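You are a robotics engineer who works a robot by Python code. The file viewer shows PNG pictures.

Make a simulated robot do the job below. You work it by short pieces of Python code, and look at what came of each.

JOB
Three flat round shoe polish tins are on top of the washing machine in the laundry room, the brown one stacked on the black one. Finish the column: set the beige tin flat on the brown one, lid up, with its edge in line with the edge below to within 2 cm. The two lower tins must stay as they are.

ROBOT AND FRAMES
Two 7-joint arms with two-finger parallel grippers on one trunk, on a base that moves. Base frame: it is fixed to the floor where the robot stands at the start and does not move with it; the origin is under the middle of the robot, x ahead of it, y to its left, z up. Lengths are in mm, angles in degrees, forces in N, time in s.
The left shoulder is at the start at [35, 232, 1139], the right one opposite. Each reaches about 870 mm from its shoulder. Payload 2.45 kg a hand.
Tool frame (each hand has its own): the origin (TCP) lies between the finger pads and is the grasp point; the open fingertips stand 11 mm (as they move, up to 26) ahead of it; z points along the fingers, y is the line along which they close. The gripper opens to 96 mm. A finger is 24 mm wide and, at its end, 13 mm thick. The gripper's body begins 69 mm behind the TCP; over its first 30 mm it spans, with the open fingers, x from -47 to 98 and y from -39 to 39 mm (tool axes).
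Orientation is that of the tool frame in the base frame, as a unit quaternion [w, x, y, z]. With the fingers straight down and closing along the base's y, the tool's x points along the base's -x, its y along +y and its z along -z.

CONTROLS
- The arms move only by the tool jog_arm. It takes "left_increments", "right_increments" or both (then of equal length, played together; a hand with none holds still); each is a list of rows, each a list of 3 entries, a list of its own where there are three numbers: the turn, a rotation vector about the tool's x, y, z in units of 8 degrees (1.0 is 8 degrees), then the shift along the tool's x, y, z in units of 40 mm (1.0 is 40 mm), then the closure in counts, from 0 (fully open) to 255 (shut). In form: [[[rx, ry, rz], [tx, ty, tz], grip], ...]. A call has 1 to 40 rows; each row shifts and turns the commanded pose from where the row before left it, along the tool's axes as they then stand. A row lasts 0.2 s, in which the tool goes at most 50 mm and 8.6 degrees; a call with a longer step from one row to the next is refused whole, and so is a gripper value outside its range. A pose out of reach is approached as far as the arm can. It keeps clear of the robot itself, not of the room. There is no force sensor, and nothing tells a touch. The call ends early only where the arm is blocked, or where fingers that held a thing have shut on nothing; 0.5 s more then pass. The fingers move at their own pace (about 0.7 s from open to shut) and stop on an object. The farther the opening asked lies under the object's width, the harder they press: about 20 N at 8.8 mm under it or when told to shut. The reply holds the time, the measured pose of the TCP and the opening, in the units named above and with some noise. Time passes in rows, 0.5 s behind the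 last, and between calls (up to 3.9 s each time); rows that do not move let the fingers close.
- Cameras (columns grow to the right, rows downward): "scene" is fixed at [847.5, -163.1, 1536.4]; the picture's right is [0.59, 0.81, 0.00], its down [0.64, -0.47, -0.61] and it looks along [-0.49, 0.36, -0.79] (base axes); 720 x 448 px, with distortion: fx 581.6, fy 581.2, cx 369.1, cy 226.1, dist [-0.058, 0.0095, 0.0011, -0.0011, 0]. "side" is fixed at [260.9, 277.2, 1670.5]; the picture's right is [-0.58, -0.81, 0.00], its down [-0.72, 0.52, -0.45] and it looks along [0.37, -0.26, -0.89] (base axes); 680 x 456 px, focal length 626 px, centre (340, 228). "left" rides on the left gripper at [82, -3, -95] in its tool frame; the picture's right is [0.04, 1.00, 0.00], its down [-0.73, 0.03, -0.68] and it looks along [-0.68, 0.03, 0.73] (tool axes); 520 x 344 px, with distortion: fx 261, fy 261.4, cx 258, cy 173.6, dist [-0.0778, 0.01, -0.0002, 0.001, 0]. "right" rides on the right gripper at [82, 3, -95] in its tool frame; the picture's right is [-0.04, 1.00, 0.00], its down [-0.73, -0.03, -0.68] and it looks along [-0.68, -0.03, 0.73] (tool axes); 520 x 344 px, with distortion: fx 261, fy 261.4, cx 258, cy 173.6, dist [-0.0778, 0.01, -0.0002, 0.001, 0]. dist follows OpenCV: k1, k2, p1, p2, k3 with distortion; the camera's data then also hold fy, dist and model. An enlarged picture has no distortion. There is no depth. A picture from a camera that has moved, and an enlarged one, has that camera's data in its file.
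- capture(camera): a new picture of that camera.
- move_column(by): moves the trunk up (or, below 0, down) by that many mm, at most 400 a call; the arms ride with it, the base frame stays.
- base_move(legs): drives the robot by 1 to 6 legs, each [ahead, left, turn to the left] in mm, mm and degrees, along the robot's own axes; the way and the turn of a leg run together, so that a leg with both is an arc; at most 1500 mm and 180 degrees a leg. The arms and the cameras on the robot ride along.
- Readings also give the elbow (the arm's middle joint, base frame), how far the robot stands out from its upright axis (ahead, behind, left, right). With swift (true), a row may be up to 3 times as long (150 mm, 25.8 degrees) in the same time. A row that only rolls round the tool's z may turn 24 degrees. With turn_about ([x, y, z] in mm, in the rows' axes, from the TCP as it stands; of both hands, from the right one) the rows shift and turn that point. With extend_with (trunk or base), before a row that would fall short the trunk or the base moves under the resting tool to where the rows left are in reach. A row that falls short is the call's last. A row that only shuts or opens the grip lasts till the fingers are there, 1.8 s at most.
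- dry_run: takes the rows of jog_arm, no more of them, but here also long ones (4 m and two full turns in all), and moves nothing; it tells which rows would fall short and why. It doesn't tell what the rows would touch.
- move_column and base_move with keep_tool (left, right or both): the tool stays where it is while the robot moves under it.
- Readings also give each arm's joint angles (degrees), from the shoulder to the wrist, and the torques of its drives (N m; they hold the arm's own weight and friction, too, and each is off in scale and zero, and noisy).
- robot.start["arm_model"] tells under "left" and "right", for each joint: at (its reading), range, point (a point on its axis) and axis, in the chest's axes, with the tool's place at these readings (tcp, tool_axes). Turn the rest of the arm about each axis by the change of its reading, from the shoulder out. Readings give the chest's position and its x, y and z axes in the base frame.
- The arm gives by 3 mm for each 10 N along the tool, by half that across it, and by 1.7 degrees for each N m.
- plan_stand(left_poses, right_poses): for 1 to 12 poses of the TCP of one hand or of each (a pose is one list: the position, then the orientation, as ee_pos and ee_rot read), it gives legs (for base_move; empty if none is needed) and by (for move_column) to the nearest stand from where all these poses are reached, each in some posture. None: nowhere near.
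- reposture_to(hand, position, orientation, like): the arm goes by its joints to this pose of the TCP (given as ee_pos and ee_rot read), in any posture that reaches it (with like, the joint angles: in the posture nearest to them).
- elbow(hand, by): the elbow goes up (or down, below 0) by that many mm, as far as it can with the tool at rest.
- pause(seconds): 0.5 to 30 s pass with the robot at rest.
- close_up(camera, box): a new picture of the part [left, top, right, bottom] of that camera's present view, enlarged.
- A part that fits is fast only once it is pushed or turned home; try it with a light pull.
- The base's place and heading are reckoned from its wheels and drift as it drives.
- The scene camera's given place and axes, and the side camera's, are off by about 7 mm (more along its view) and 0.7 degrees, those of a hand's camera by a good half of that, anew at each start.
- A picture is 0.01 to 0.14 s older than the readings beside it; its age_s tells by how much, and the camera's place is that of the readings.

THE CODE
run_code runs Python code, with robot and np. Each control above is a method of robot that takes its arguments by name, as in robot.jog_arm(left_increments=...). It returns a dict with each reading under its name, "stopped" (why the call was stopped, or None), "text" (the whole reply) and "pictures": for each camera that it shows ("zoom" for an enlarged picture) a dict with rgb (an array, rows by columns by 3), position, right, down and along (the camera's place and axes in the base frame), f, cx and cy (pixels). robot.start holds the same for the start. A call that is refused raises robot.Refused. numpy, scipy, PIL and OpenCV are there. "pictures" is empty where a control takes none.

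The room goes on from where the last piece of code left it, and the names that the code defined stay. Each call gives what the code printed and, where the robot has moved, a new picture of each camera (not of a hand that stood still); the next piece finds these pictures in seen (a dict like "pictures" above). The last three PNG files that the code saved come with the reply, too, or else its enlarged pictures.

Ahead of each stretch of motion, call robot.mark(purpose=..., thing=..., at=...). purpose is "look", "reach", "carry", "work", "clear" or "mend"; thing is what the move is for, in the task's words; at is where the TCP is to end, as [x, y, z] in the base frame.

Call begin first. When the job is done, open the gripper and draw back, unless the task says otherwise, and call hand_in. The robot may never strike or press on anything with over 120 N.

Request:
begin()

```text
The code runs in /workdir/runs/start0.
time: 0.0
left_ee_pos: [514.9, 363.3, 1116.7]
left_ee_rot: [0.0, 0.001, 1.0, -0.001]
left_finger_gap: 95.8
left_joint angles: [104.6, 53.7, -73.4, 85.0, 94.4, -115.3, 33.2]
left_joint torques: [20.72, -2.18, 9.16, 0.87, 0.01, -0.18, -0.14]
left_elbow: [255.9, 494.4, 1189.9]
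right_ee_pos: [439.5, -105.3, 1078.4]
right_ee_rot: [0.0, 0.0, 1.0, -0.002]
right_finger_gap: 96.2
right_joint angles: [101.2, 32.5, -73.5, 106.4, -78.1, 107.5, -103.4]
right_joint torques: [24.29, 0.04, 9.9, -0.75, 0.08, -0.09, -0.01]
right_elbow: [334.9, -391.6, 1186.2]
trunk travel left (down, up): [-307.0, 260.0]
robot x, y, heading: [-1.6, 4.2, 0.3]
stands out: [570.0, 275.0, 567.0, 461.0]
chest position: [19.6, 1.9, 1138.4]
chest axes: [[0.9972, -0.0001, -0.0744], [0.0, 1.0, -0.0013], [0.0744, 0.0013, 0.9972]]
at 0 s; pictures: scene, right, left, side
```

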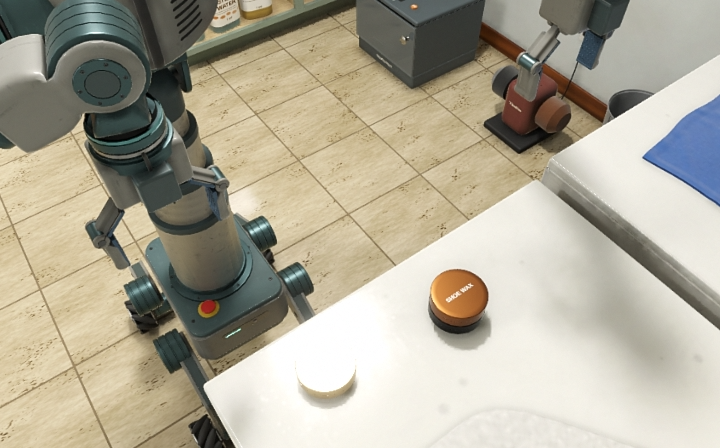

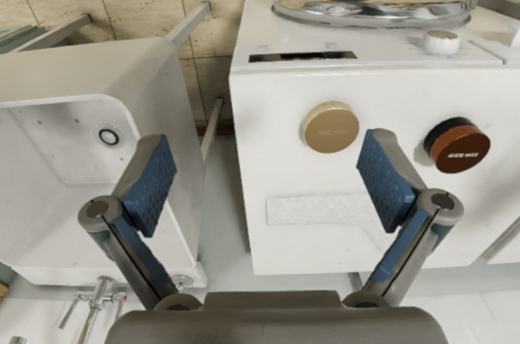

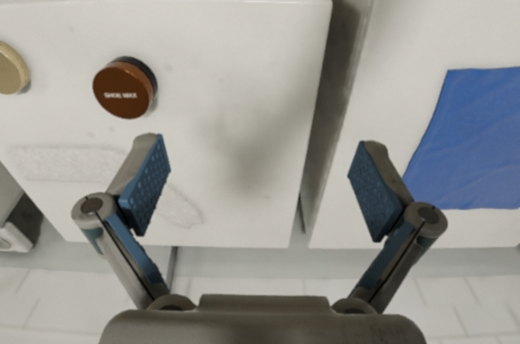

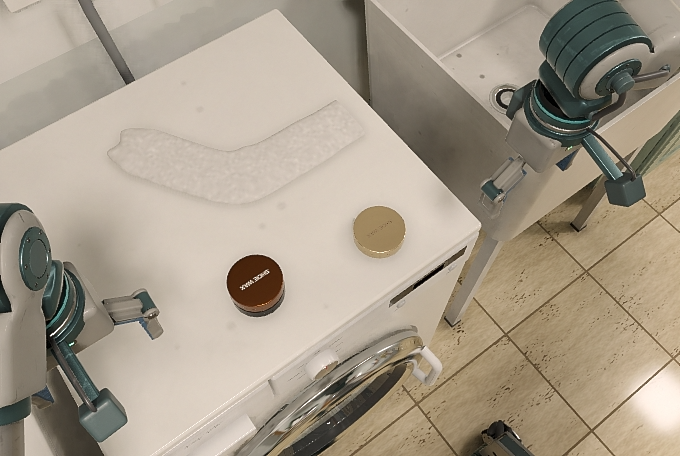

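```python
from PIL import Image
import cv2
print(robot.start.keys())
for k,v in robot.start['pictures'].items():
    print(k,{a:b for a,b in v.items() if a!='rgb'})
z1=robot.close_up(camera='side',box=[335,190,425,275])['pictures']['zoom']
z2=robot.close_up(camera='side',box=[210,240,300,330])['pictures']['zoom']
z3=robot.close_up(camera='scene',box=[410,255,510,345])['pictures']['zoom']
for z in (z1,z2,z3): print(z['rgb'].shape,{a:b for a,b in z.items() if a!='rgb'})
```

```text
dict_keys(['stopped', 'text', 'time', 'left_ee_pos', 'left_ee_rot', 'left_finger_gap', 'left_joint angles', 'left_joint torques', 'left_elbow', 'right_ee_pos', 'right_ee_rot', 'right_finger_gap', 'right_joint angles', 'right_joint torques', 'right_elbow', 'trunk travel left (down, up)', 'robot x, y, heading', 'stands out', 'chest position', 'chest axes', 'pictures', 'arm_model'])
scene {'position': array([ 847.5, -163.1, 1536.4]), 'right': array([0.5906, 0.8069, 0.    ]), 'down': array([ 0.6375, -0.4666, -0.6131]), 'along': array([-0.4947,  0.3621, -0.79  ]), 'f': 581.6, 'cx': 369.1, 'cy': 226.1, 'fy': 581.2, 'dist': array([-0.058 ,  0.0095,  0.0011, -0.0011,  0.    ]), 'model': 'radial', 'age_s': 0.042}
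right {'position': array([ 359.2, -102. , 1173. ]), 'right': array([ 4.090e-02,  9.992e-01, -1.000e-04]), 'down': array([ 0.7331, -0.03  ,  0.6795]), 'along': array([ 0.6789, -0.0278, -0.7337]), 'f': 261.0, 'cx': 258.0, 'cy': 173.6, 'fy': 261.4, 'dist': array([-0.0778,  0.01  , -0.0002,  0.001 ,  0.    ]), 'model': 'radial', 'age_s': 0.024}
left {'position': array([ 435.6,  360.9, 1213.7]), 'right': array([-4.110e-02,  9.992e-01,  5.000e-04]), 'down': array([0.7351, 0.0299, 0.6772]), 'along': array([ 0.6767,  0.0283, -0.7357]), 'f': 261.0, 'cx': 258.0, 'cy': 173.6, 'fy': 261.4, 'dist': array([-0.0778,  0.01  , -0.0002,  0.001 ,  0.    ]), 'model': 'radial', 'age_s': 0.039}
side {'position': array([ 260.9,  277.2, 1670.5]), 'right': array([-0.5811, -0.8138,  0.    ]), 'down': array([-0.7249,  0.5176, -0.4545]), 'along': array([ 0.3699, -0.2641, -0.8907]), 'f': 626.4, 'cx': 340.0, 'cy': 228.0, 'age_s': 0.026}
(456, 680, 3) {'position': array([ 260.9,  277.2, 1670.5]), 'right': array([-0.5811, -0.8138,  0.    ]), 'down': array([-0.7249,  0.5176, -0.4545]), 'along': array([ 0.3699, -0.2641, -0.8907]), 'f': 3360.6, 'cx': 125.4, 'cy': 203.9, 'age_s': 0.026}
(456, 680, 3) {'position': array([ 260.9,  277.2, 1670.5]), 'right': array([-0.5811, -0.8138,  0.    ]), 'down': array([-0.7249,  0.5176, -0.4545]), 'along': array([ 0.3699, -0.2641, -0.8907]), 'f': 3173.9, 'cx': 770.7, 'cy': -60.8, 'age_s': 0.026}
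(450, 720, 3) {'position': array([ 847.5, -163.1, 1536.4]), 'right': array([0.5906, 0.8069, 0.    ]), 'down': array([ 0.6375, -0.4666, -0.6131]), 'along': array([-0.4947,  0.3621, -0.79  ]), 'f': 2887.4, 'cx': -93.7, 'cy': -143.9, 'age_s': 0.042}
at 0 s; pictures: 002_zoom.png, 003_zoom.png, 004_zoom.png
```

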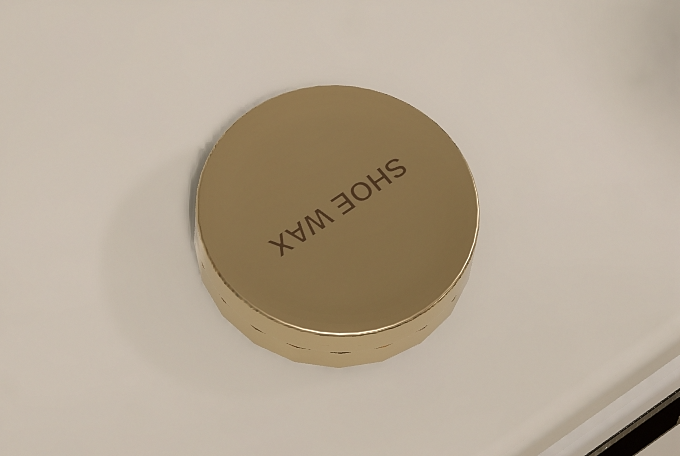

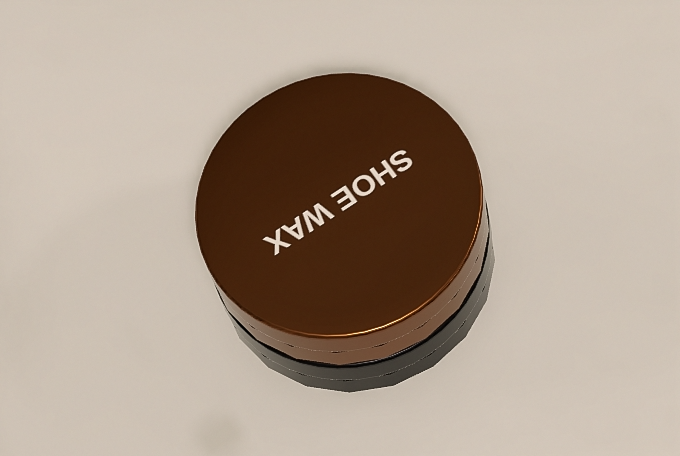

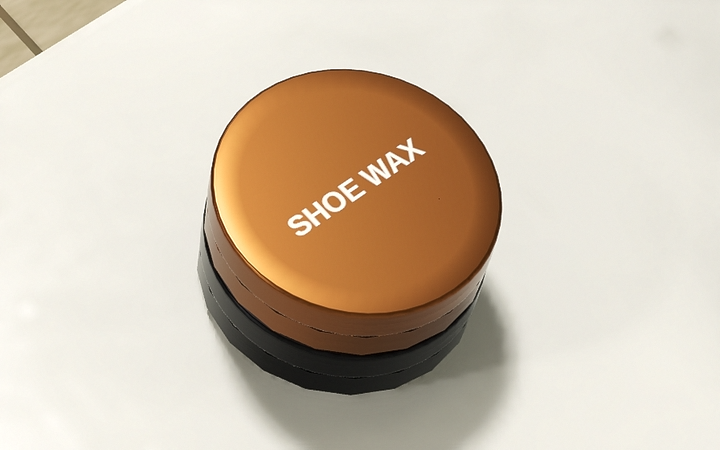

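```python
z4=robot.close_up(camera='scene',box=[280,330,375,415])['pictures']['zoom']
z5=robot.close_up(camera='right',box=[285,90,380,165])['pictures']['zoom']
z6=robot.close_up(camera='right',box=[410,105,505,185])['pictures']['zoom']
for z in (z4,z5,z6): print(z['rgb'].shape,{a:b for a,b in z.items() if a!='rgb'})
```

```text
(450, 720, 3) {'position': array([ 847.5, -163.1, 1536.4]), 'right': array([0.5906, 0.8069, 0.    ]), 'down': array([ 0.6375, -0.4666, -0.6131]), 'along': array([-0.4947,  0.3621, -0.79  ]), 'f': 3042.2, 'cx': 578.6, 'cy': -544.8, 'age_s': 0.042}
(347, 520, 3) {'position': array([ 359.2, -102. , 1173. ]), 'right': array([ 4.090e-02,  9.992e-01, -1.000e-04]), 'down': array([ 0.7331, -0.03  ,  0.6795]), 'along': array([ 0.6789, -0.0278, -0.7337]), 'f': 1176.8, 'cx': -82.5, 'cy': 385.3, 'age_s': 0.024}
(347, 520, 3) {'position': array([ 359.2, -102. , 1173. ]), 'right': array([ 4.090e-02,  9.992e-01, -1.000e-04]), 'down': array([ 0.7331, -0.03  ,  0.6795]), 'along': array([ 0.6789, -0.0278, -0.7337]), 'f': 1051.7, 'cx': -590.0, 'cy': 297.3, 'age_s': 0.024}
at 0 s; pictures: 005_zoom.png, 006_zoom.png, 007_zoom.png
```

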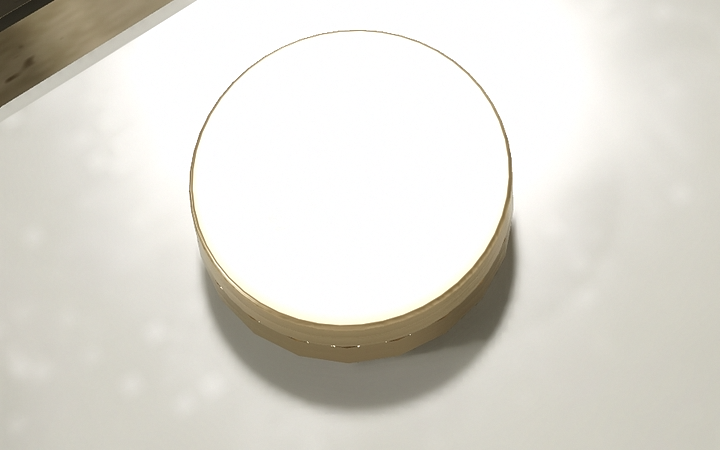

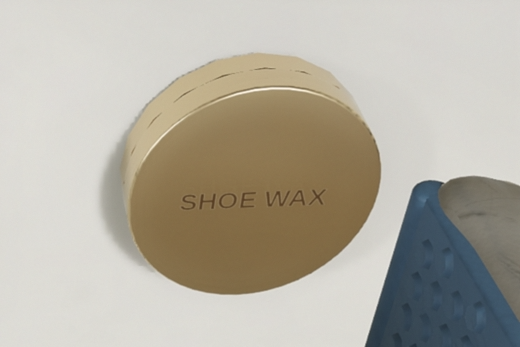

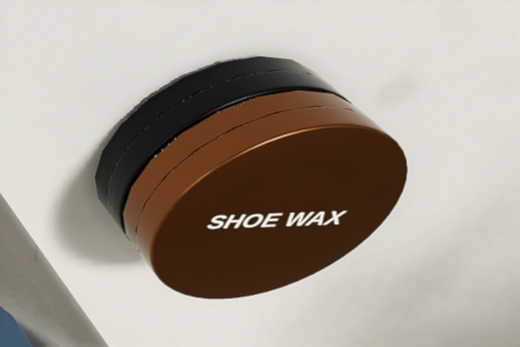

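```python
z7=robot.close_up(camera='left',box=[80,45,175,130])['pictures']['zoom']
for z in (z7,): print(z['rgb'].shape,{a:b for a,b in z.items() if a!='rgb'})
print(robot.start['arm_model'])
```

```text
(347, 520, 3) {'position': array([ 435.6,  360.9, 1213.7]), 'right': array([-4.110e-02,  9.992e-01,  5.000e-04]), 'down': array([0.7351, 0.0299, 0.6772]), 'along': array([ 0.6767,  0.0283, -0.7357]), 'f': 982.4, 'cx': 773.4, 'cy': 512.2, 'age_s': 0.039}
{'left': {'at': [104.61, 53.74, -73.42, 85.0, 94.41, -115.33, 33.16], 'range': [[-66.0, 170.0], [-23.0, 147.0], [-147.0, 147.0], [2.0, 144.0], [-164.0, 164.0], [-115.0, 115.0], [-172.0, 172.0]], 'point': [[14.8, 159.9, 1.2], [14.8, 230.9, 1.3], [73.7, 313.9, 17.0], [231.5, 490.3, 68.1], [320.1, 466.1, 120.7], [475.4, 359.4, 225.1], [479.7, 359.5, 170.3]], 'axis': [[0.0001, -1.0, -0.0013], [-0.2566, -0.0013, 0.9665], [-0.5716, -0.8062, -0.1528], [0.4684, -0.1676, -0.8675], [-0.721, 0.495, -0.4849], [-0.5452, -0.8372, -0.044], [-0.0781, -0.0015, 0.9969]], 'slides': [False, False, False, False, False, False, False], 'tcp': [491.6, 359.7, 19.2], 'tool_axes': [[-0.9969, 0.0, -0.0781], [-0.0001, 1.0, 0.0015], [0.0781, 0.0015, -0.9969]]}, 'right': {'at': [101.25, 32.48, -73.53, 106.37, -78.14, 107.54, -103.37], 'range': [[-66.0, 170.0], [-23.0, 147.0], [-147.0, 147.0], [2.0, 144.0], [-164.0, 164.0], [-115.0, 115.0], [-172.0, 172.0]], 'point': [[14.9, -162.9, 0.8], [14.9, -233.9, 0.7], [100.0, -289.2, 17.9], [312.2, -393.6, 69.8], [360.2, -308.4, 110.3], [402.5, -108.7, 179.0], [406.8, -108.6, 124.1]], 'axis': [[0.0001, -1.0, -0.0013], [0.1994, 0.0013, -0.9799], [0.8267, -0.5371, 0.1675], [-0.3404, -0.2404, 0.909], [0.1968, 0.9271, 0.3189], [-0.9698, 0.2319, -0.0756], [0.0781, 0.0014, -0.9969]], 'slides': [False, False, False, False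, False, False, False], 'tcp': [418.7, -108.4, -27.0], 'tool_axes': [[-0.9969, 0.0006, -0.0781], [0.0005, 1.0, 0.0014], [0.0781, 0.0014, -0.9969]]}}
at 0 s; pictures: 008_zoom.png
```

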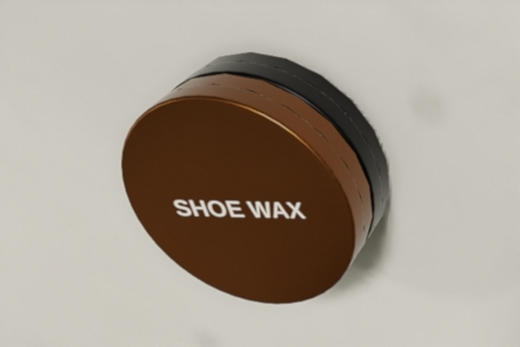

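```python
from scipy.optimize import least_squares
def ray(c,uv):
    d=c['along']+c['right']*(uv[0]-c['cx'])/c['f']+c['down']*(uv[1]-c['cy'])/c.get('fy',c['f'])
    return np.array(c['position'],float),d/np.linalg.norm(d)
def tri(obs):
    A=np.zeros((3,3));b=np.zeros(3)
    for c,uv in obs:
        o,d=ray(c,uv);M=np.eye(3)-np.outer(d,d);A+=M;b+=M@o
    p=np.linalg.solve(A,b)
    res=[]
    for c,uv in obs:
        o,d=ray(c,uv);res.append(np.round((p-o)-d*((p-o)@d),1))
    return p,res
def onz(c,uv,z):
    o,d=ray(c,uv);return o+d*(z-o[2])/d[2]
def proj(c,p):
    v=np.asarray(p)-c['position'];w=v@c['along']
    return np.stack([c['cx']+c['f']*(v@c['right'])/w,c['cy']+c['f']*(v@c['down'])/w],-1)
print('beige',tri([(z1,(338,208)),(z4,(351,176)),(z5,(254,198))]))
print('brown',tri([(z2,(338,203)),(z3,(356,188)),(z6,(277,219)),(z7,(240,209))]))
rims={'beige':[(z1,[(335,85),(198,205),(479,212),(340,334),(240,122),(440,125),(240,299),(440,297)]),
 (z4,[(355,30),(190,185),(512,170),(340,325),(240,75),(470,72),(230,281),(470,273)]),
 (z5,[(275,88),(381,168),(226,294),(130,215),(170,124),(340,251),(350,113)])],
 'brown':[(z2,[(343,73),(195,213),(483,195),(335,335),(240,113),(440,108),(240,304),(440,293)]),
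 (z3,[(340,69),(212,175),(501,205),(370,313),(250,99),(450,112),(260,271),(470,277)]),
 (z6,[(330,125),(407,168),(220,298),(150,255),(220,166),(340,260)]),
 (z7,[(190,97),(122,160),(278,303),(355,240),(290,134),(180,260)])]}
for n,zs in (('beige',[855,865,875,885]),('brown',[875,885,895,905])):
  for z in zs:
    for c,pts in rims[n]:
        P=np.array([onz(c,u,z) for u in pts])[:,:2]
        r=least_squares(lambda x:np.linalg.norm(P-x[:2],axis=1)-x[2],[*P.mean(0),37])
        print(n,z,np.round(r.x,1),np.round(np.abs(r.fun).max(),1),end=' | ')
    print()
```

```text
beige (array([566.47467295, -13.37937386, 860.24492728]), [array([ 2.7, -3.5,  2.2]), array([ 0.3, 11.1,  2.2]), array([-2.9, -7.6, -4.4])])
brown (array([595.48344704, 179.20438917, 884.64053606]), [array([ 4.4, -4.5,  2.4]), array([-0.4, 10.7,  5.5]), array([-0.4, -5.8, -6.3]), array([-3.7, -0.3, -1.7])])
beige 855 [564.9 -11.1  38.1] 0.7 | beige 855 [564.3 -23.3  38.3] 0.5 | beige 855 [575.9  -3.4  39.4] 1.0 | 
beige 865 [561.2  -7.6  37.6] 0.7 | beige 865 [568.5 -25.3  37.7] 0.5 | beige 865 [569.1  -6.5  38.1] 1.0 | 
beige 875 [557.4  -4.1  37.2] 0.6 | beige 875 [572.6 -27.4  37.1] 0.5 | beige 875 [562.3  -9.6  36.9] 0.9 | 
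beige 885 [ 5.537e+02 -5.000e-01  3.670e+01] 0.6 | beige 885 [576.8 -29.5  36.6] 0.5 | beige 885 [555.4 -12.7  35.7] 0.9 | 
brown 875 [594.3 182.4  38.4] 0.5 | brown 875 [594.2 170.5  37.8] 1.1 | brown 875 [608.9 200.5  40. ] 0.8 | brown 875 [604.2 174.2  39. ] 1.4 | 
brown 885 [590.1 183.6  38. ] 0.5 | brown 885 [598.  165.5  37.3] 1.1 | brown 885 [600.5 190.3  38.7] 0.8 | brown 885 [599.2 179.7  37.8] 1.3 | 
brown 895 [585.9 184.8  37.5] 0.5 | brown 895 [601.8 160.4  36.7] 1.0 | brown 895 [592.1 180.2  37.3] 0.8 | brown 895 [594.2 185.2  36.7] 1.3 | 
brown 905 [581.7 186.   37. ] 0.5 | brown 905 [605.7 155.4  36.1] 1.0 | brown 905 [583.7 170.   36. ] 0.7 | brown 905 [589.3 190.7  35.5] 1.3 |
at 0 s; pictures: none, as the robot has not moved
```

```python
from scipy.spatial.transform import Rotation as R
np.set_printoptions(suppress=True,precision=2,linewidth=160)
def Rq(q): return R.from_quat([q[1],q[2],q[3],q[0]])
S=robot.start
for z,n in ((z1,'side'),(z2,'side'),(z3,'scene'),(z4,'scene'),(z5,'right'),(z6,'right'),(z7,'left')): z['name']=n
names=['side','scene','right','left']
def adj(c,x):
    i=names.index(c['name']);p=x[6*i:6*i+6]
    B=np.stack([c['right'],c['down'],c['along']],1)
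    B2=B@R.from_rotvec(np.radians(p[3:])).as_matrix()
    d=dict(c);d['position']=c['position']+B@p[:3];d['right'],d['down'],d['along']=B2.T
    return d
sig=np.array([4,4,7,.45,.45,.45]*2+[2.3,2.3,4,.25,.25,.25]*2)
txt={'beige':[[(z1,(338,208)),(z5,(254,198))]]}
def fun(x):
    out=list(x[:24]/sig)
    for j,n in enumerate(('beige','brown')):
        cx,cy,cz,r=x[24+4*j:28+4*j]
        for c,pts in rims[n]:
            a=adj(c,x)
            P=np.array([onz(a,u,cz) for u in pts])[:,:2]
            out+=list((np.linalg.norm(P-[cx,cy],axis=1)-r)/0.5)
    return np.array(out)
x0=np.r_[np.zeros(24),566,-10,868,37.5,595,180,890,37.5]
sol=least_squares(fun,x0);X=sol.x
print(X[:24].reshape(4,6));print(X[24:].reshape(2,4));print(np.sqrt(np.diag(np.linalg.inv(sol.jac.T@sol.jac)))[24:])
def bottom(c,uv,cen,r):
    a=adj(c,X)
    return least_squares(lambda z:np.linalg.norm(onz(a,uv,z[0])[:2]-cen[:2])-r,[cen[2]-20]).x[0]
b=X[24:28];w=X[28:32]
print('beige bottom',bottom(z1,(339,367),b,b[3]),bottom(z4,(350,362),b,b[3]),bottom(z5,(254,53),b,b[3]))
print('black bottom',bottom(z2,(349,392),w,w[3]),bottom(z3,(351,394),w,w[3]),bottom(z6,(225,62),w,w[3]),bottom(z7,(250,52),w,w[3]))
```

```text
[[-1.18 -1.98  3.37  0.37  0.01  0.24]
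 [ 2.16 -1.4   2.48  0.72  0.59 -0.57]
 [-0.7  -0.04  1.25 -0.12 -0.2  -0.12]
 [-0.02 -0.58 -2.79 -0.1  -0.16 -0.09]]
[[567.09 -10.25 869.09  37.58]
 [595.6  180.4  891.04  37.55]]
[2.47 1.95 3.5  0.26 2.56 1.88 3.34 0.24]
beige bottom 848.8762944258694 848.1399129154624 848.8072783861911
black bottom 847.2872038589652 848.456725017777 849.1603725348212 846.5234629477444
at 0 s; pictures: none, as the robot has not moved
```

```python
def down(yaw): return R.from_euler('z',yaw,degrees=True)*Rq([0,0,1,0])
def rows_from(p0,R0,poses):
    rows=[];p=np.array(p0,float);Rc=R0
    for (q,Rn,g) in poses:
        q=np.array(q,float)
        rv=np.degrees((Rc.inv()*Rn).as_rotvec())/8
        t=Rc.inv().apply(q-p)/40
        rows.append([rv.tolist(),t.tolist(),int(g)]);p=q;Rc=Rn
    return rows
for h,yaw in (('right',0),('right',25),('left',0),('left',-25)):
    rows=rows_from(S[h+'_ee_pos'],Rq(S[h+'_ee_rot']),[(p,down(yaw),0) for p in ([567,-10,950],[567,-10,870],[567,-10,930],[596,180,930],[596,180,892],[596,180,1000])])
    print(h,yaw,robot.dry_run(**{h+'_increments':rows})['text'])
```

```text
right 0 right hand would fall short: row 4, 5, 6 (row 4: joint 2 at its end (1 is at the shoulder); short by 49.0 mm and 0.0 degrees; no clear posture reaches the last pose from here; it does with the base 71.0 mm ahead and 71.0 to the left; it does with the tool turned by [21.0, -21.0, 0.0] degrees about the base axes; with extend_with the robot looks for a place from which the rows are in reach)
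right 25 right hand would fall short: row 4, 5, 6 (row 4: joint 2 at its end (1 is at the shoulder); short by 49.0 mm and 0.0 degrees; no clear posture reaches the last pose from here; it does with the base 71.0 mm ahead and 71.0 to the left; it does with the tool turned by [28.0, -10.0, 0.0] degrees about the base axes; with extend_with the robot looks for a place from which the rows are in reach)
left 0 every row is in reach
left -25 every row is in reach
at 0 s; pictures: scene, side
```

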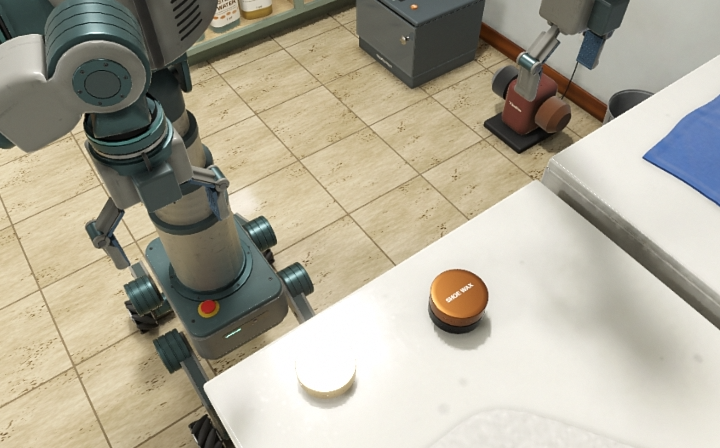

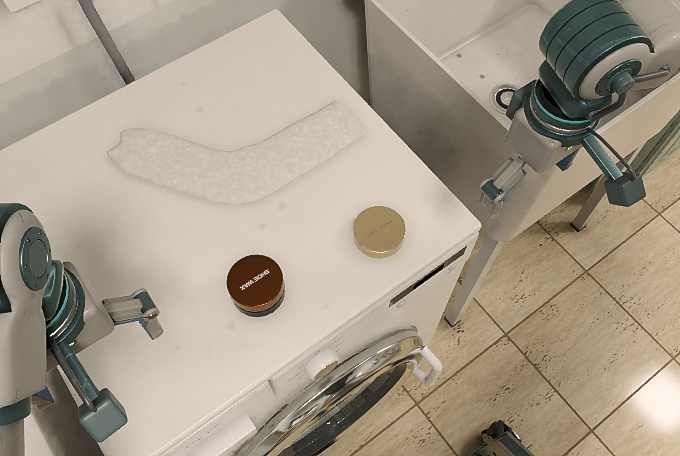

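```python
from scipy.spatial.transform import Slerp
from math import comb
def bez(P,n):
    P=np.array(P,float);k=len(P)-1
    t=np.linspace(0,1,400)
    C=sum(comb(k,i)*((1-t)**(k-i)*t**i)[:,None]*P[i] for i in range(k+1))
    s=np.r_[0,np.cumsum(np.linalg.norm(np.diff(C,axis=0),axis=1))];s/=s[-1]
    u=np.arange(1,n+1)/n;u=u*u*(3-2*u)
    return np.stack([np.interp(u,s,C[:,i]) for i in range(3)],1),u
RG=down(-25)
p0=np.array(S['left_ee_pos']);R0=Rq(S['left_ee_rot'])
pts,u=bez([p0,[545,200,1040],[567,-10,1010],[567,-10,930]],15)
sl=Slerp([0,1],R.concatenate([R0,RG]))
rows=rows_from(p0,R0,[(p,sl(a),0) for p,a in zip(pts,u)])
print(max(np.linalg.norm(r[1]) for r in rows)*40)
d=robot.dry_run(left_increments=rows)['text'];print(d)
if 'every row' in d:
    robot.mark(purpose='reach',thing='beige tin',at=[567,-10,930])
    r=robot.jog_arm(left_increments=rows);print(r['text'])
```

```text
43.27258921674411
every row is in reach
time: 4.1
left_ee_pos: [567.5, -11.4, 933.9]
left_ee_rot: [0.001, 0.215, 0.977, -0.001]
left_finger_gap: 95.8
left_joint angles: [94.9, 8.1, -90.3, 68.5, 90.6, -89.8, 35.6]
left_joint torques: [26.34, -0.37, 9.26, 0.52, 0.08, -0.24, -0.2]
left_elbow: [377.8, 249.4, 1143.2]
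right_ee_pos: [440.8, -107.6, 1077.3]
right_ee_rot: [-0.001, 0.0, 1.0, -0.001]
right_finger_gap: 96.2
right_joint angles: [101.4, 32.4, -73.5, 106.4, -78.0, 107.7, -103.2]
right_joint torques: [24.31, 0.6, 9.86, -0.91, 0.09, -0.1, -0.03]
right_elbow: [335.8, -387.9, 1184.3]
left joints allow a turn about the tool's z of: [200.0, -130.0]
trunk travel left (down, up): [-307.0, 260.0]
robot x, y, heading: [-1.6, 4.2, 0.3]
stands out: [619.0, 275.0, 316.0, 463.0]
chest position: [20.0, -1.3, 1138.9]
chest axes: [[0.9971, 0.0001, -0.0756], [0.0, 1.0, 0.0009], [0.0756, -0.0009, 0.9971]]
at 4 s; pictures: scene, left, side
```

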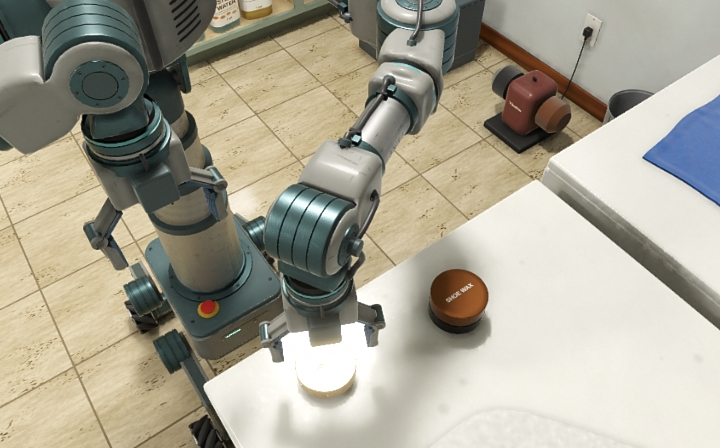

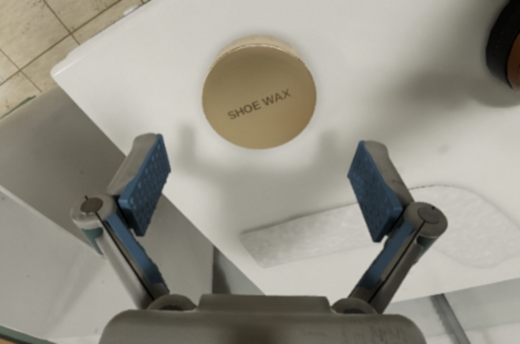

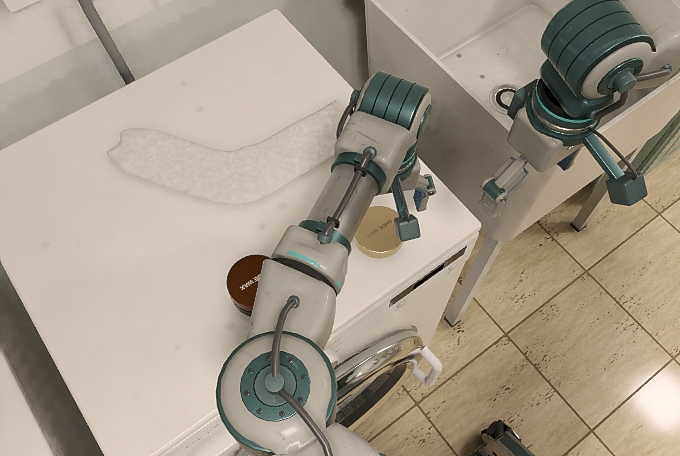

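```python
z8=robot.close_up(camera='left',box=[170,25,350,160])['pictures']['zoom'];z8['name']='left'
z9=robot.close_up(camera='left',box=[110,100,410,260])['pictures']['zoom'];z9['name']='left'
z10=robot.close_up(camera='scene',box=[245,295,405,405])['pictures']['zoom'];z10['name']='scene'
for z in (z8,z9,z10): print(z['rgb'].shape,{a:b for a,b in z.items() if a!='rgb'})
```

```text
(347, 520, 3) {'position': array([ 491.6,   20.7, 1029.1]), 'right': array([0.38, 0.92, 0.  ]), 'down': array([ 0.68, -0.28,  0.68]), 'along': array([ 0.63, -0.26, -0.73]), 'f': 645.8, 'cx': 255.2, 'cy': 380.2, 'age_s': 0.043, 'name': 'left'}
(347, 520, 3) {'position': array([ 491.6,   20.7, 1029.1]), 'right': array([0.38, 0.92, 0.  ]), 'down': array([ 0.68, -0.28,  0.68]), 'along': array([ 0.63, -0.26, -0.73]), 'f': 436.8, 'cx': 256.8, 'cy': 161.9, 'age_s': 0.043, 'name': 'left'}
(450, 720, 3) {'position': array([ 847.5, -163.1, 1536.4]), 'right': array([0.59, 0.81, 0.  ]), 'down': array([ 0.64, -0.47, -0.61]), 'along': array([-0.49,  0.36, -0.79]), 'f': 2354.8, 'cx': 539.6, 'cy': -279.6, 'age_s': 0.045, 'name': 'scene'}
at 4 s; pictures: 017_zoom.png, 018_zoom.png, 019_zoom.png
```

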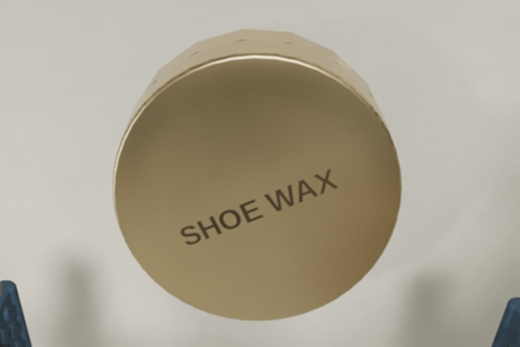

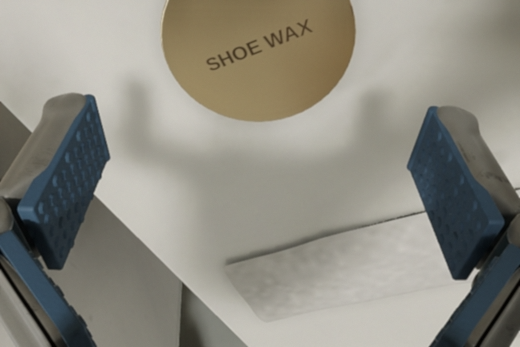

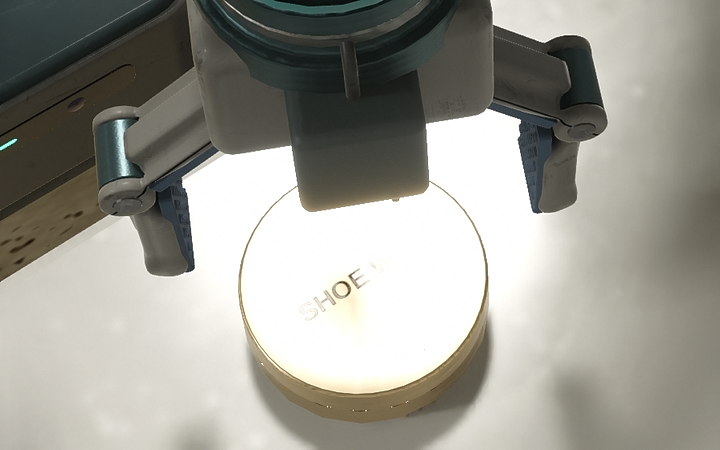

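```python
rims['beige'].append((z8,[(258,55),(113,190),(401,190),(258,320),(160,284),(360,282),(160,93),(360,96)]))
pT=np.array(r['left_ee_pos']);RT=Rq(r['left_ee_rot'])
tips=[(z9,(93,95),(1,-1)),(z9,(109,157),(-1,-1)),(z9,(430,107),(1,1)),(z9,(407,168),(-1,1)),(z10,(194,270),(-1,-1)),(z10,(533,213),(-1,1))]
def fun2(x):
    out=list(fun(x))
    for c,uv,(a,b_) in tips:
        P=pT+RT.apply([a*x[32],b_*47.9,x[33]])
        o,d=ray(adj(c,x),uv);out+=list(((P-o)-d*((P-o)@d))/0.8)
    out+=[(x[32]-12)/1,(x[33]-11)/0.7,(x[27]-x[31])/0.3]
    return np.array(out)
for f,x0 in ((fun,X[:32]),(fun2,np.r_[X[:32],12,11])):
    sol=least_squares(f,x0);X=sol.x
    print(X[:24].reshape(4,6));print(X[24:]);print(np.sqrt(np.diag(np.linalg.inv(sol.jac.T@sol.jac)))[24:],sol.cost)
b=X[24:28];w=X[28:32]
print('beige bottom',bottom(z1,(339,367),b,b[3]),bottom(z4,(350,362),b,b[3]),bottom(z5,(254,53),b,b[3]),bottom(z8,(246,29),b,b[3]))
print('black bottom',bottom(z2,(349,392),w,w[3]),bottom(z3,(351,394),w,w[3]),bottom(z6,(225,62),w,w[3]),bottom(z7,(250,52),w,w[3]))
```

```text
[[-1.21 -2.1   1.17  0.4   0.12  0.13]
 [ 1.59 -2.43  1.99  0.81  0.53 -0.41]
 [-1.    0.47 -0.7  -0.18 -0.2  -0.24]
 [-0.37 -2.24 -2.1  -0.16 -0.42 -0.31]]
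[565.41 -11.1  872.34  37.53 593.98 179.44 893.26  37.47]
[2.26 1.56 2.78 0.21 2.42 1.67 2.73 0.17] 33.19468420441618
[[-1.15 -2.08  3.26  0.36  0.13  0.08]
 [ 1.66 -2.63  4.09  0.7   0.5  -0.41]
 [-1.17 -0.22  0.65 -0.13 -0.21 -0.28]
 [-0.51 -3.19 -0.08 -0.1  -0.52 -0.3 ]]
[565.36 -11.44 870.87  37.45 593.84 178.98 891.62  37.42  12.22  10.79]
[0.51 0.41 1.03 0.15 0.83 0.69 1.21 0.13 0.42 0.67] 36.076909710958866
beige bottom 850.4946821906974 850.0729159086715 850.7201867426572 849.3933926148288
black bottom 847.7401212043999 849.0868089040558 849.8820771179535 848.1881046370372
at 4 s; pictures: none, as the robot has not moved
```

```python
for i in range(3):
    c=robot.capture(camera='left')
    print({k:v for k,v in c.items() if k.startswith('left_ee') or k=='time'},c['pictures']['left']['position'] if 'left' in c['pictures'] else c['pictures'].keys())
```

```text
{} [ 491.6   20.7 1029.1]
{} [ 491.6   20.7 1029.1]
{} [ 491.6   20.7 1029.1]
at 4 s; pictures: none, as the robot has not moved
```

```python
def go(P,n,g,extra=[]):
    global r
    p0=np.array(r['left_ee_pos']);R0=Rq(r['left_ee_rot'])
    pts,u=bez([p0]+P,n)
    rows=rows_from(p0,R0,[(p,R0,g) for p in pts])+extra
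    r=robot.jog_arm(left_increments=rows);print(r['text'])
robot.mark(purpose='reach',thing='beige tin',at=[565.4,-11.4,873])
go([[565.4,-11.4,910],[565.4,-11.4,873]],5,0)
```

```text
time: 5.5
left_ee_pos: [565.2, -12.2, 870.7]
left_ee_rot: [0.0, 0.215, 0.977, -0.001]
left_finger_gap: 95.8
left_joint angles: [89.2, 7.8, -92.2, 68.1, 86.4, -85.4, 35.7]
left_joint torques: [26.09, -0.25, 9.0, 1.27, -0.09, -0.13, -0.03]
left_elbow: [379.0, 248.8, 1106.9]
right_ee_pos: [440.8, -107.6, 1077.3]
right_ee_rot: [-0.001, 0.0, 1.0, -0.001]
right_finger_gap: 96.2
right_joint angles: [101.4, 32.4, -73.5, 106.4, -78.0, 107.7, -103.2]
right_joint torques: [24.35, 0.04, 9.96, -0.88, 0.08, -0.14, -0.03]
right_elbow: [334.7, -395.8, 1186.9]
left joints allow a turn about the tool's z of: [200.0, -140.0]
trunk travel left (down, up): [-307.0, 260.0]
robot x, y, heading: [-1.6, 4.2, 0.3]
stands out: [616.0, 275.0, 316.0, 463.0]
chest position: [20.1, -1.4, 1138.9]
chest axes: [[0.9971, 0.0001, -0.0757], [0.0, 1.0, 0.001], [0.0757, -0.001, 0.9971]]
at 6 s; pictures: scene, left, side
```

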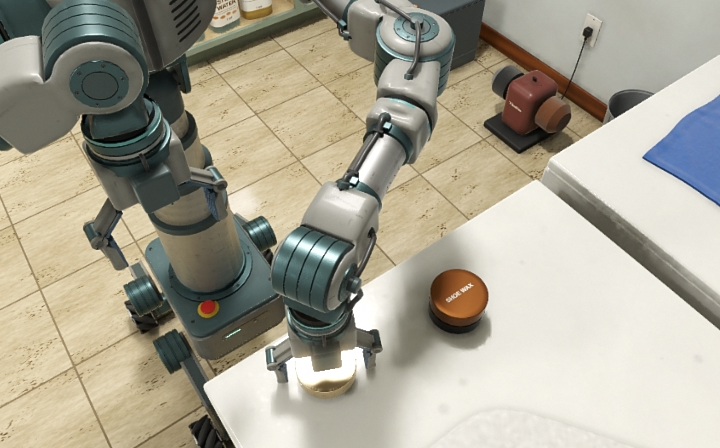

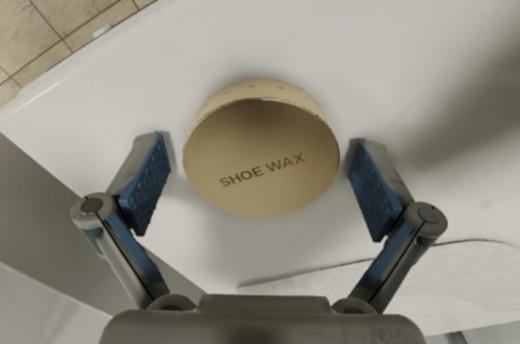

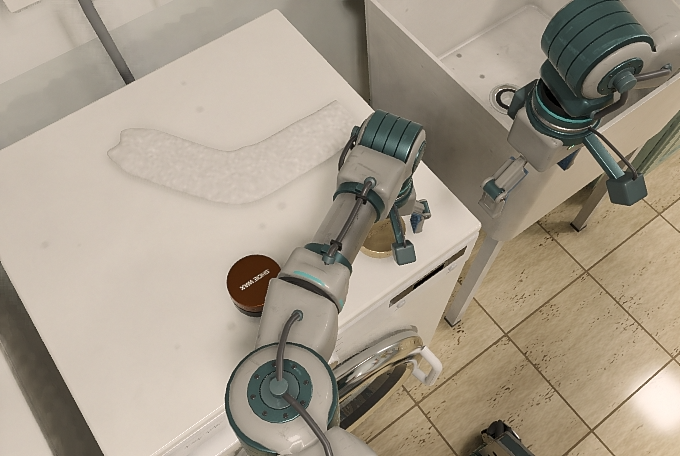

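```python
robot.mark(purpose='reach',thing='beige tin',at=[565.2,-12.2,870.7])
r=robot.jog_arm(left_increments=[[[0,0,0],[0,0,0],255]]);print(r['text'])
z11=robot.close_up(camera='left',box=[130,65,390,240])['pictures']['zoom'];z11['name']='left'
z12=robot.close_up(camera='scene',box=[260,320,390,410])['pictures']['zoom'];z12['name']='scene'
```

```text
time: 6.6
left_ee_pos: [565.7, -12.4, 871.1]
left_ee_rot: [-0.001, 0.214, 0.977, 0.001]
left_finger_gap: 76.2
left_joint angles: [89.2, 7.6, -92.2, 67.6, 86.5, -85.5, 35.5]
left_joint torques: [25.36, -1.21, 8.52, 1.11, 0.03, -0.16, -0.09]
left_elbow: [375.9, 250.2, 1106.6]
right_ee_pos: [440.8, -107.6, 1077.3]
right_ee_rot: [-0.001, 0.0, 1.0, -0.001]
right_finger_gap: 96.2
right_joint angles: [101.4, 32.4, -73.5, 106.4, -78.0, 107.7, -103.2]
right_joint torques: [24.16, 0.08, 9.93, -0.78, 0.11, -0.11, -0.03]
right_elbow: [338.7, -390.7, 1185.2]
left joints allow a turn about the tool's z of: [200.0, -140.0]
trunk travel left (down, up): [-307.0, 260.0]
robot x, y, heading: [-1.6, 4.2, 0.3]
stands out: [617.0, 275.0, 315.0, 463.0]
chest position: [19.9, -1.3, 1138.9]
chest axes: [[0.9971, 0.0001, -0.0755], [0.0, 1.0, 0.0009], [0.0755, -0.0009, 0.9971]]
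at 7 s; pictures: scene, left, side, 026_zoom.png, 027_zoom.png
```

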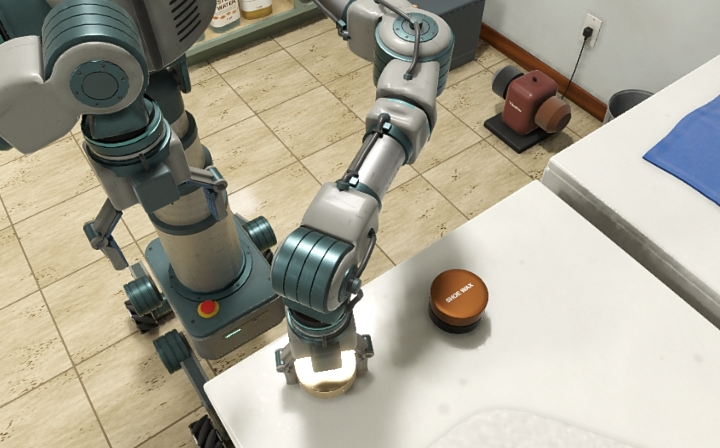

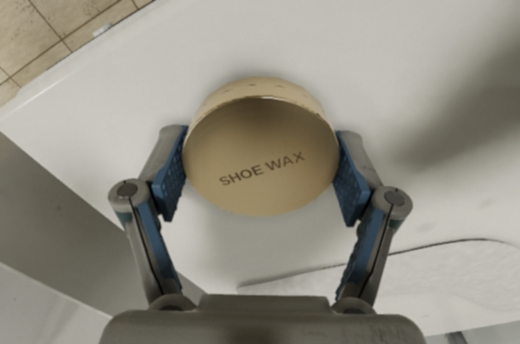

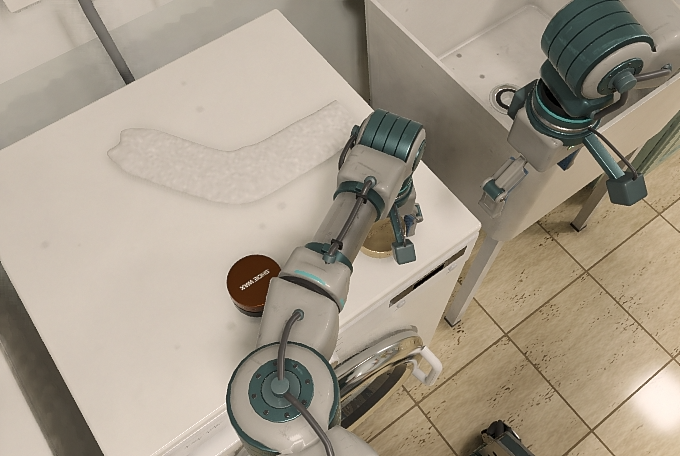

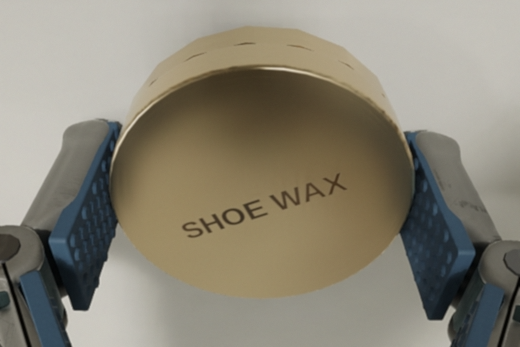

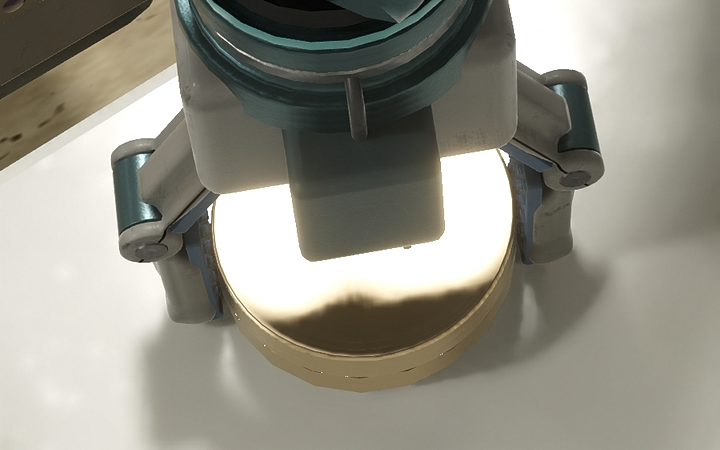

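```python
grasp_p=np.array(r['left_ee_pos']);grasp_R=Rq(r['left_ee_rot'])
robot.mark(purpose='carry',thing='beige tin',at=[594,178.5,932])
go([[565.7,-12.4,980],[594,178.5,990],[594,178.5,932]],12,255)
z13=robot.close_up(camera='left',box=[130,25,390,240])['pictures']['zoom'];z13['name']='left'
z14=robot.close_up(camera='scene',box=[390,230,540,345])['pictures']['zoom'];z14['name']='scene'
z15=robot.close_up(camera='right',box=[400,105,520,230])['pictures']['zoom'];z15['name']='right'
```

```text
time: 10.1
left_ee_pos: [595.2, 178.9, 932.9]
left_ee_rot: [-0.001, 0.214, 0.977, 0.001]
left_finger_gap: 76.2
left_joint angles: [95.1, 31.0, -90.7, 76.3, 90.7, -90.0, 20.5]
left_joint torques: [25.98, -0.69, 9.95, 0.66, -0.07, -0.2, -0.08]
left_elbow: [345.1, 384.2, 1139.9]
right_ee_pos: [440.7, -106.4, 1078.4]
right_ee_rot: [-0.001, 0.0, 1.0, -0.002]
right_finger_gap: 96.2
right_joint angles: [101.5, 32.3, -73.4, 106.4, -77.9, 107.8, -103.2]
right_joint torques: [24.47, 0.25, 9.88, -0.84, 0.1, -0.11, -0.04]
right_elbow: [338.3, -390.1, 1185.2]
left joints allow a turn about the tool's z of: [190.0, -150.0]
trunk travel left (down, up): [-307.0, 260.0]
robot x, y, heading: [-1.6, 4.2, 0.3]
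stands out: [648.0, 275.0, 453.0, 461.0]
chest position: [21.2, 0.9, 1137.4]
chest axes: [[0.9971, 0.0, -0.0765], [0.0, 1.0, -0.0003], [0.0765, 0.0003, 0.9971]]
at 10 s; pictures: scene, left, side, 030_zoom.png, 031_zoom.png, 032_zoom.png
```

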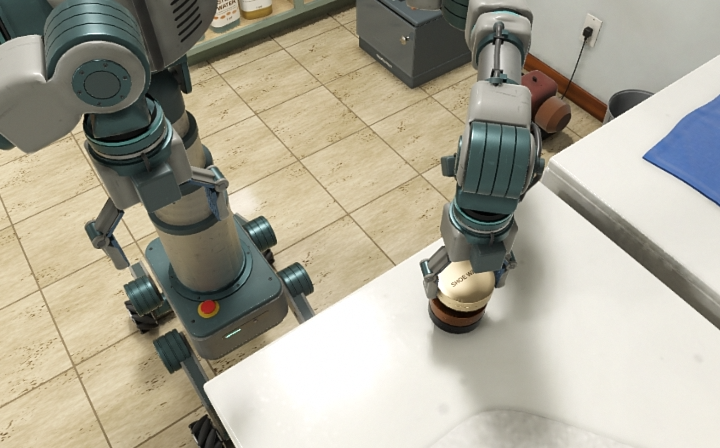

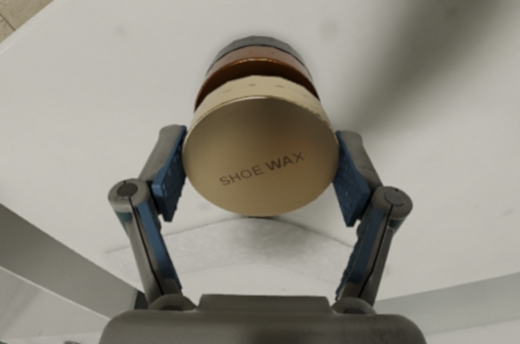

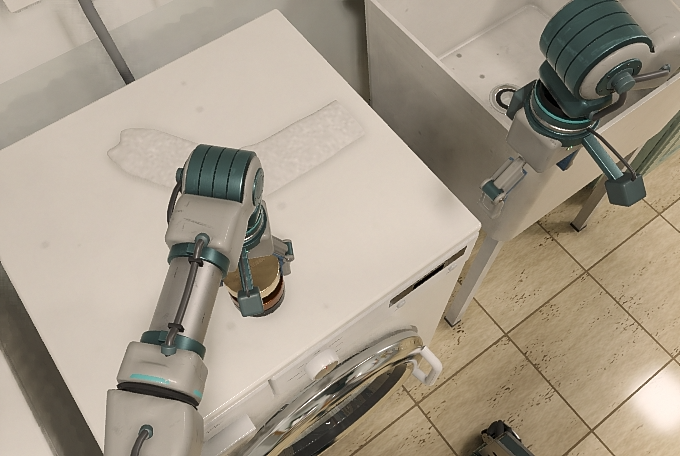

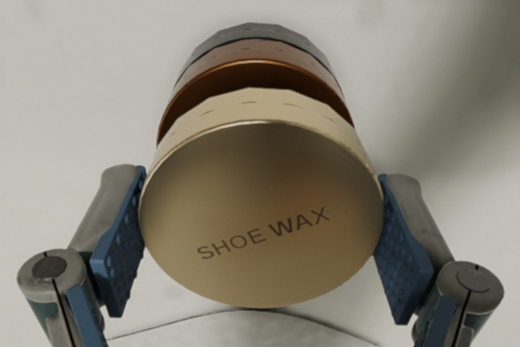

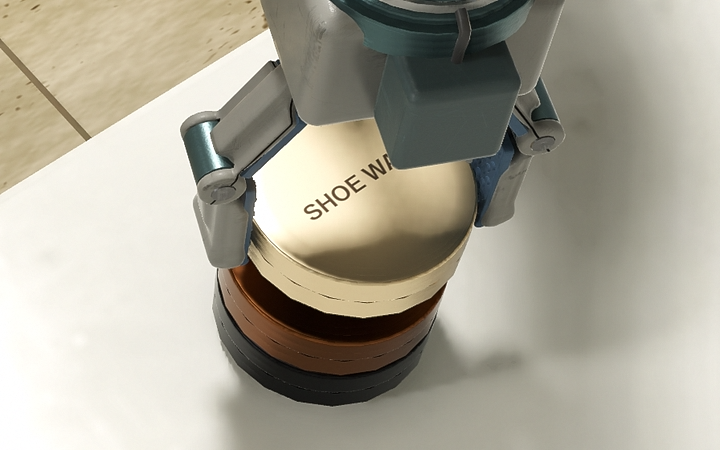

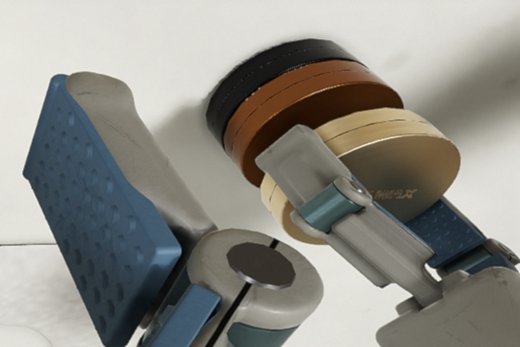

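```python
def circ(c,pts,z=None,rad=37.45,z0=900):
    a=adj(c,X)
    if z is None:
        f=lambda x:np.linalg.norm(np.array([onz(a,u,x[2]) for u in pts])[:,:2]-x[:2],axis=1)-rad
        s=least_squares(f,[*np.mean([onz(a,u,z0) for u in pts],0)[:2],z0])
    else:
        f=lambda x:np.linalg.norm(np.array([onz(a,u,z) for u in pts])[:,:2]-x[:2],axis=1)-rad
        s=least_squares(f,[594,179])
    return s.x,np.abs(s.fun).max().round(2)
print('beige at grasp',circ(z11,[(262,66),(111,180),(414,185),(260,297),(160,270),(360,272),(160,99),(360,97)],z0=871))
print('beige held',circ(z13,[(262,121),(139,213),(384,215),(260,308),(180,286),(340,288),(180,147),(340,145)],z0=933))
print('brown',circ(z13,[(255,60),(200,75),(310,75),(165,113),(343,107)],z=892))
print('black bottom',bottom(z13,(247,22),w,w[3]))
print('beige scene',circ(z14,[(370,283),(300,264),(440,262),(476,195),(256,218)],z=933))
print('brown scene',circ(z14,[(340,341),(270,321),(400,327),(232,280)],z=892))
```

```text
beige at grasp (array([564.81, -11.  , 870.57]), np.float64(0.71))
beige held (array([593.03, 180.18, 931.63]), np.float64(0.54))
brown (array([590.82, 178.78]), np.float64(0.16))
black bottom 835.485388720722
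beige scene (array([596.49, 178.98]), np.float64(0.64))
brown scene (array([592.55, 177.88]), np.float64(0.32))
at 10 s; pictures: none, as the robot has not moved
```

```python
robot.mark(purpose='carry',thing='beige tin',at=[592.4,177.7,913])
go([[592.4,177.7,924],[592.4,177.7,913]],4,255)
z16=robot.close_up(camera='left',box=[130,25,390,240])['pictures']['zoom'];z16['name']='left'
z17=robot.close_up(camera='scene',box=[405,245,525,345])['pictures']['zoom'];z17['name']='scene'
z18=robot.close_up(camera='right',box=[415,105,520,200])['pictures']['zoom'];z18['name']='right'
```

```text
time: 11.3
left_ee_pos: [592.1, 177.7, 913.9]
left_ee_rot: [-0.001, 0.214, 0.977, 0.001]
left_finger_gap: 76.2
left_joint angles: [93.4, 31.0, -91.0, 76.7, 89.6, -88.6, 21.0]
left_joint torques: [22.18, -1.39, 8.45, 0.86, 0.13, 0.15, -0.14]
left_elbow: [347.9, 381.7, 1130.8]
right_ee_pos: [438.6, -107.0, 1077.7]
right_ee_rot: [0.0, 0.0, 1.0, -0.002]
right_finger_gap: 96.2
right_joint angles: [101.5, 32.3, -73.4, 106.4, -77.9, 107.8, -103.2]
right_joint torques: [23.61, -0.01, 9.49, -1.13, 0.03, -0.16, -0.09]
right_elbow: [338.3, -390.1, 1185.2]
left joints allow a turn about the tool's z of: [190.0, -150.0]
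trunk travel left (down, up): [-307.0, 260.0]
robot x, y, heading: [-1.5, 4.2, 0.3]
stands out: [645.0, 275.0, 453.0, 461.0]
chest position: [18.9, 0.8, 1137.7]
chest axes: [[0.9972, 0.0, -0.0753], [0.0, 1.0, -0.0002], [0.0753, 0.0002, 0.9972]]
at 11 s; pictures: scene, left, side, 035_zoom.png, 036_zoom.png, 037_zoom.png
```

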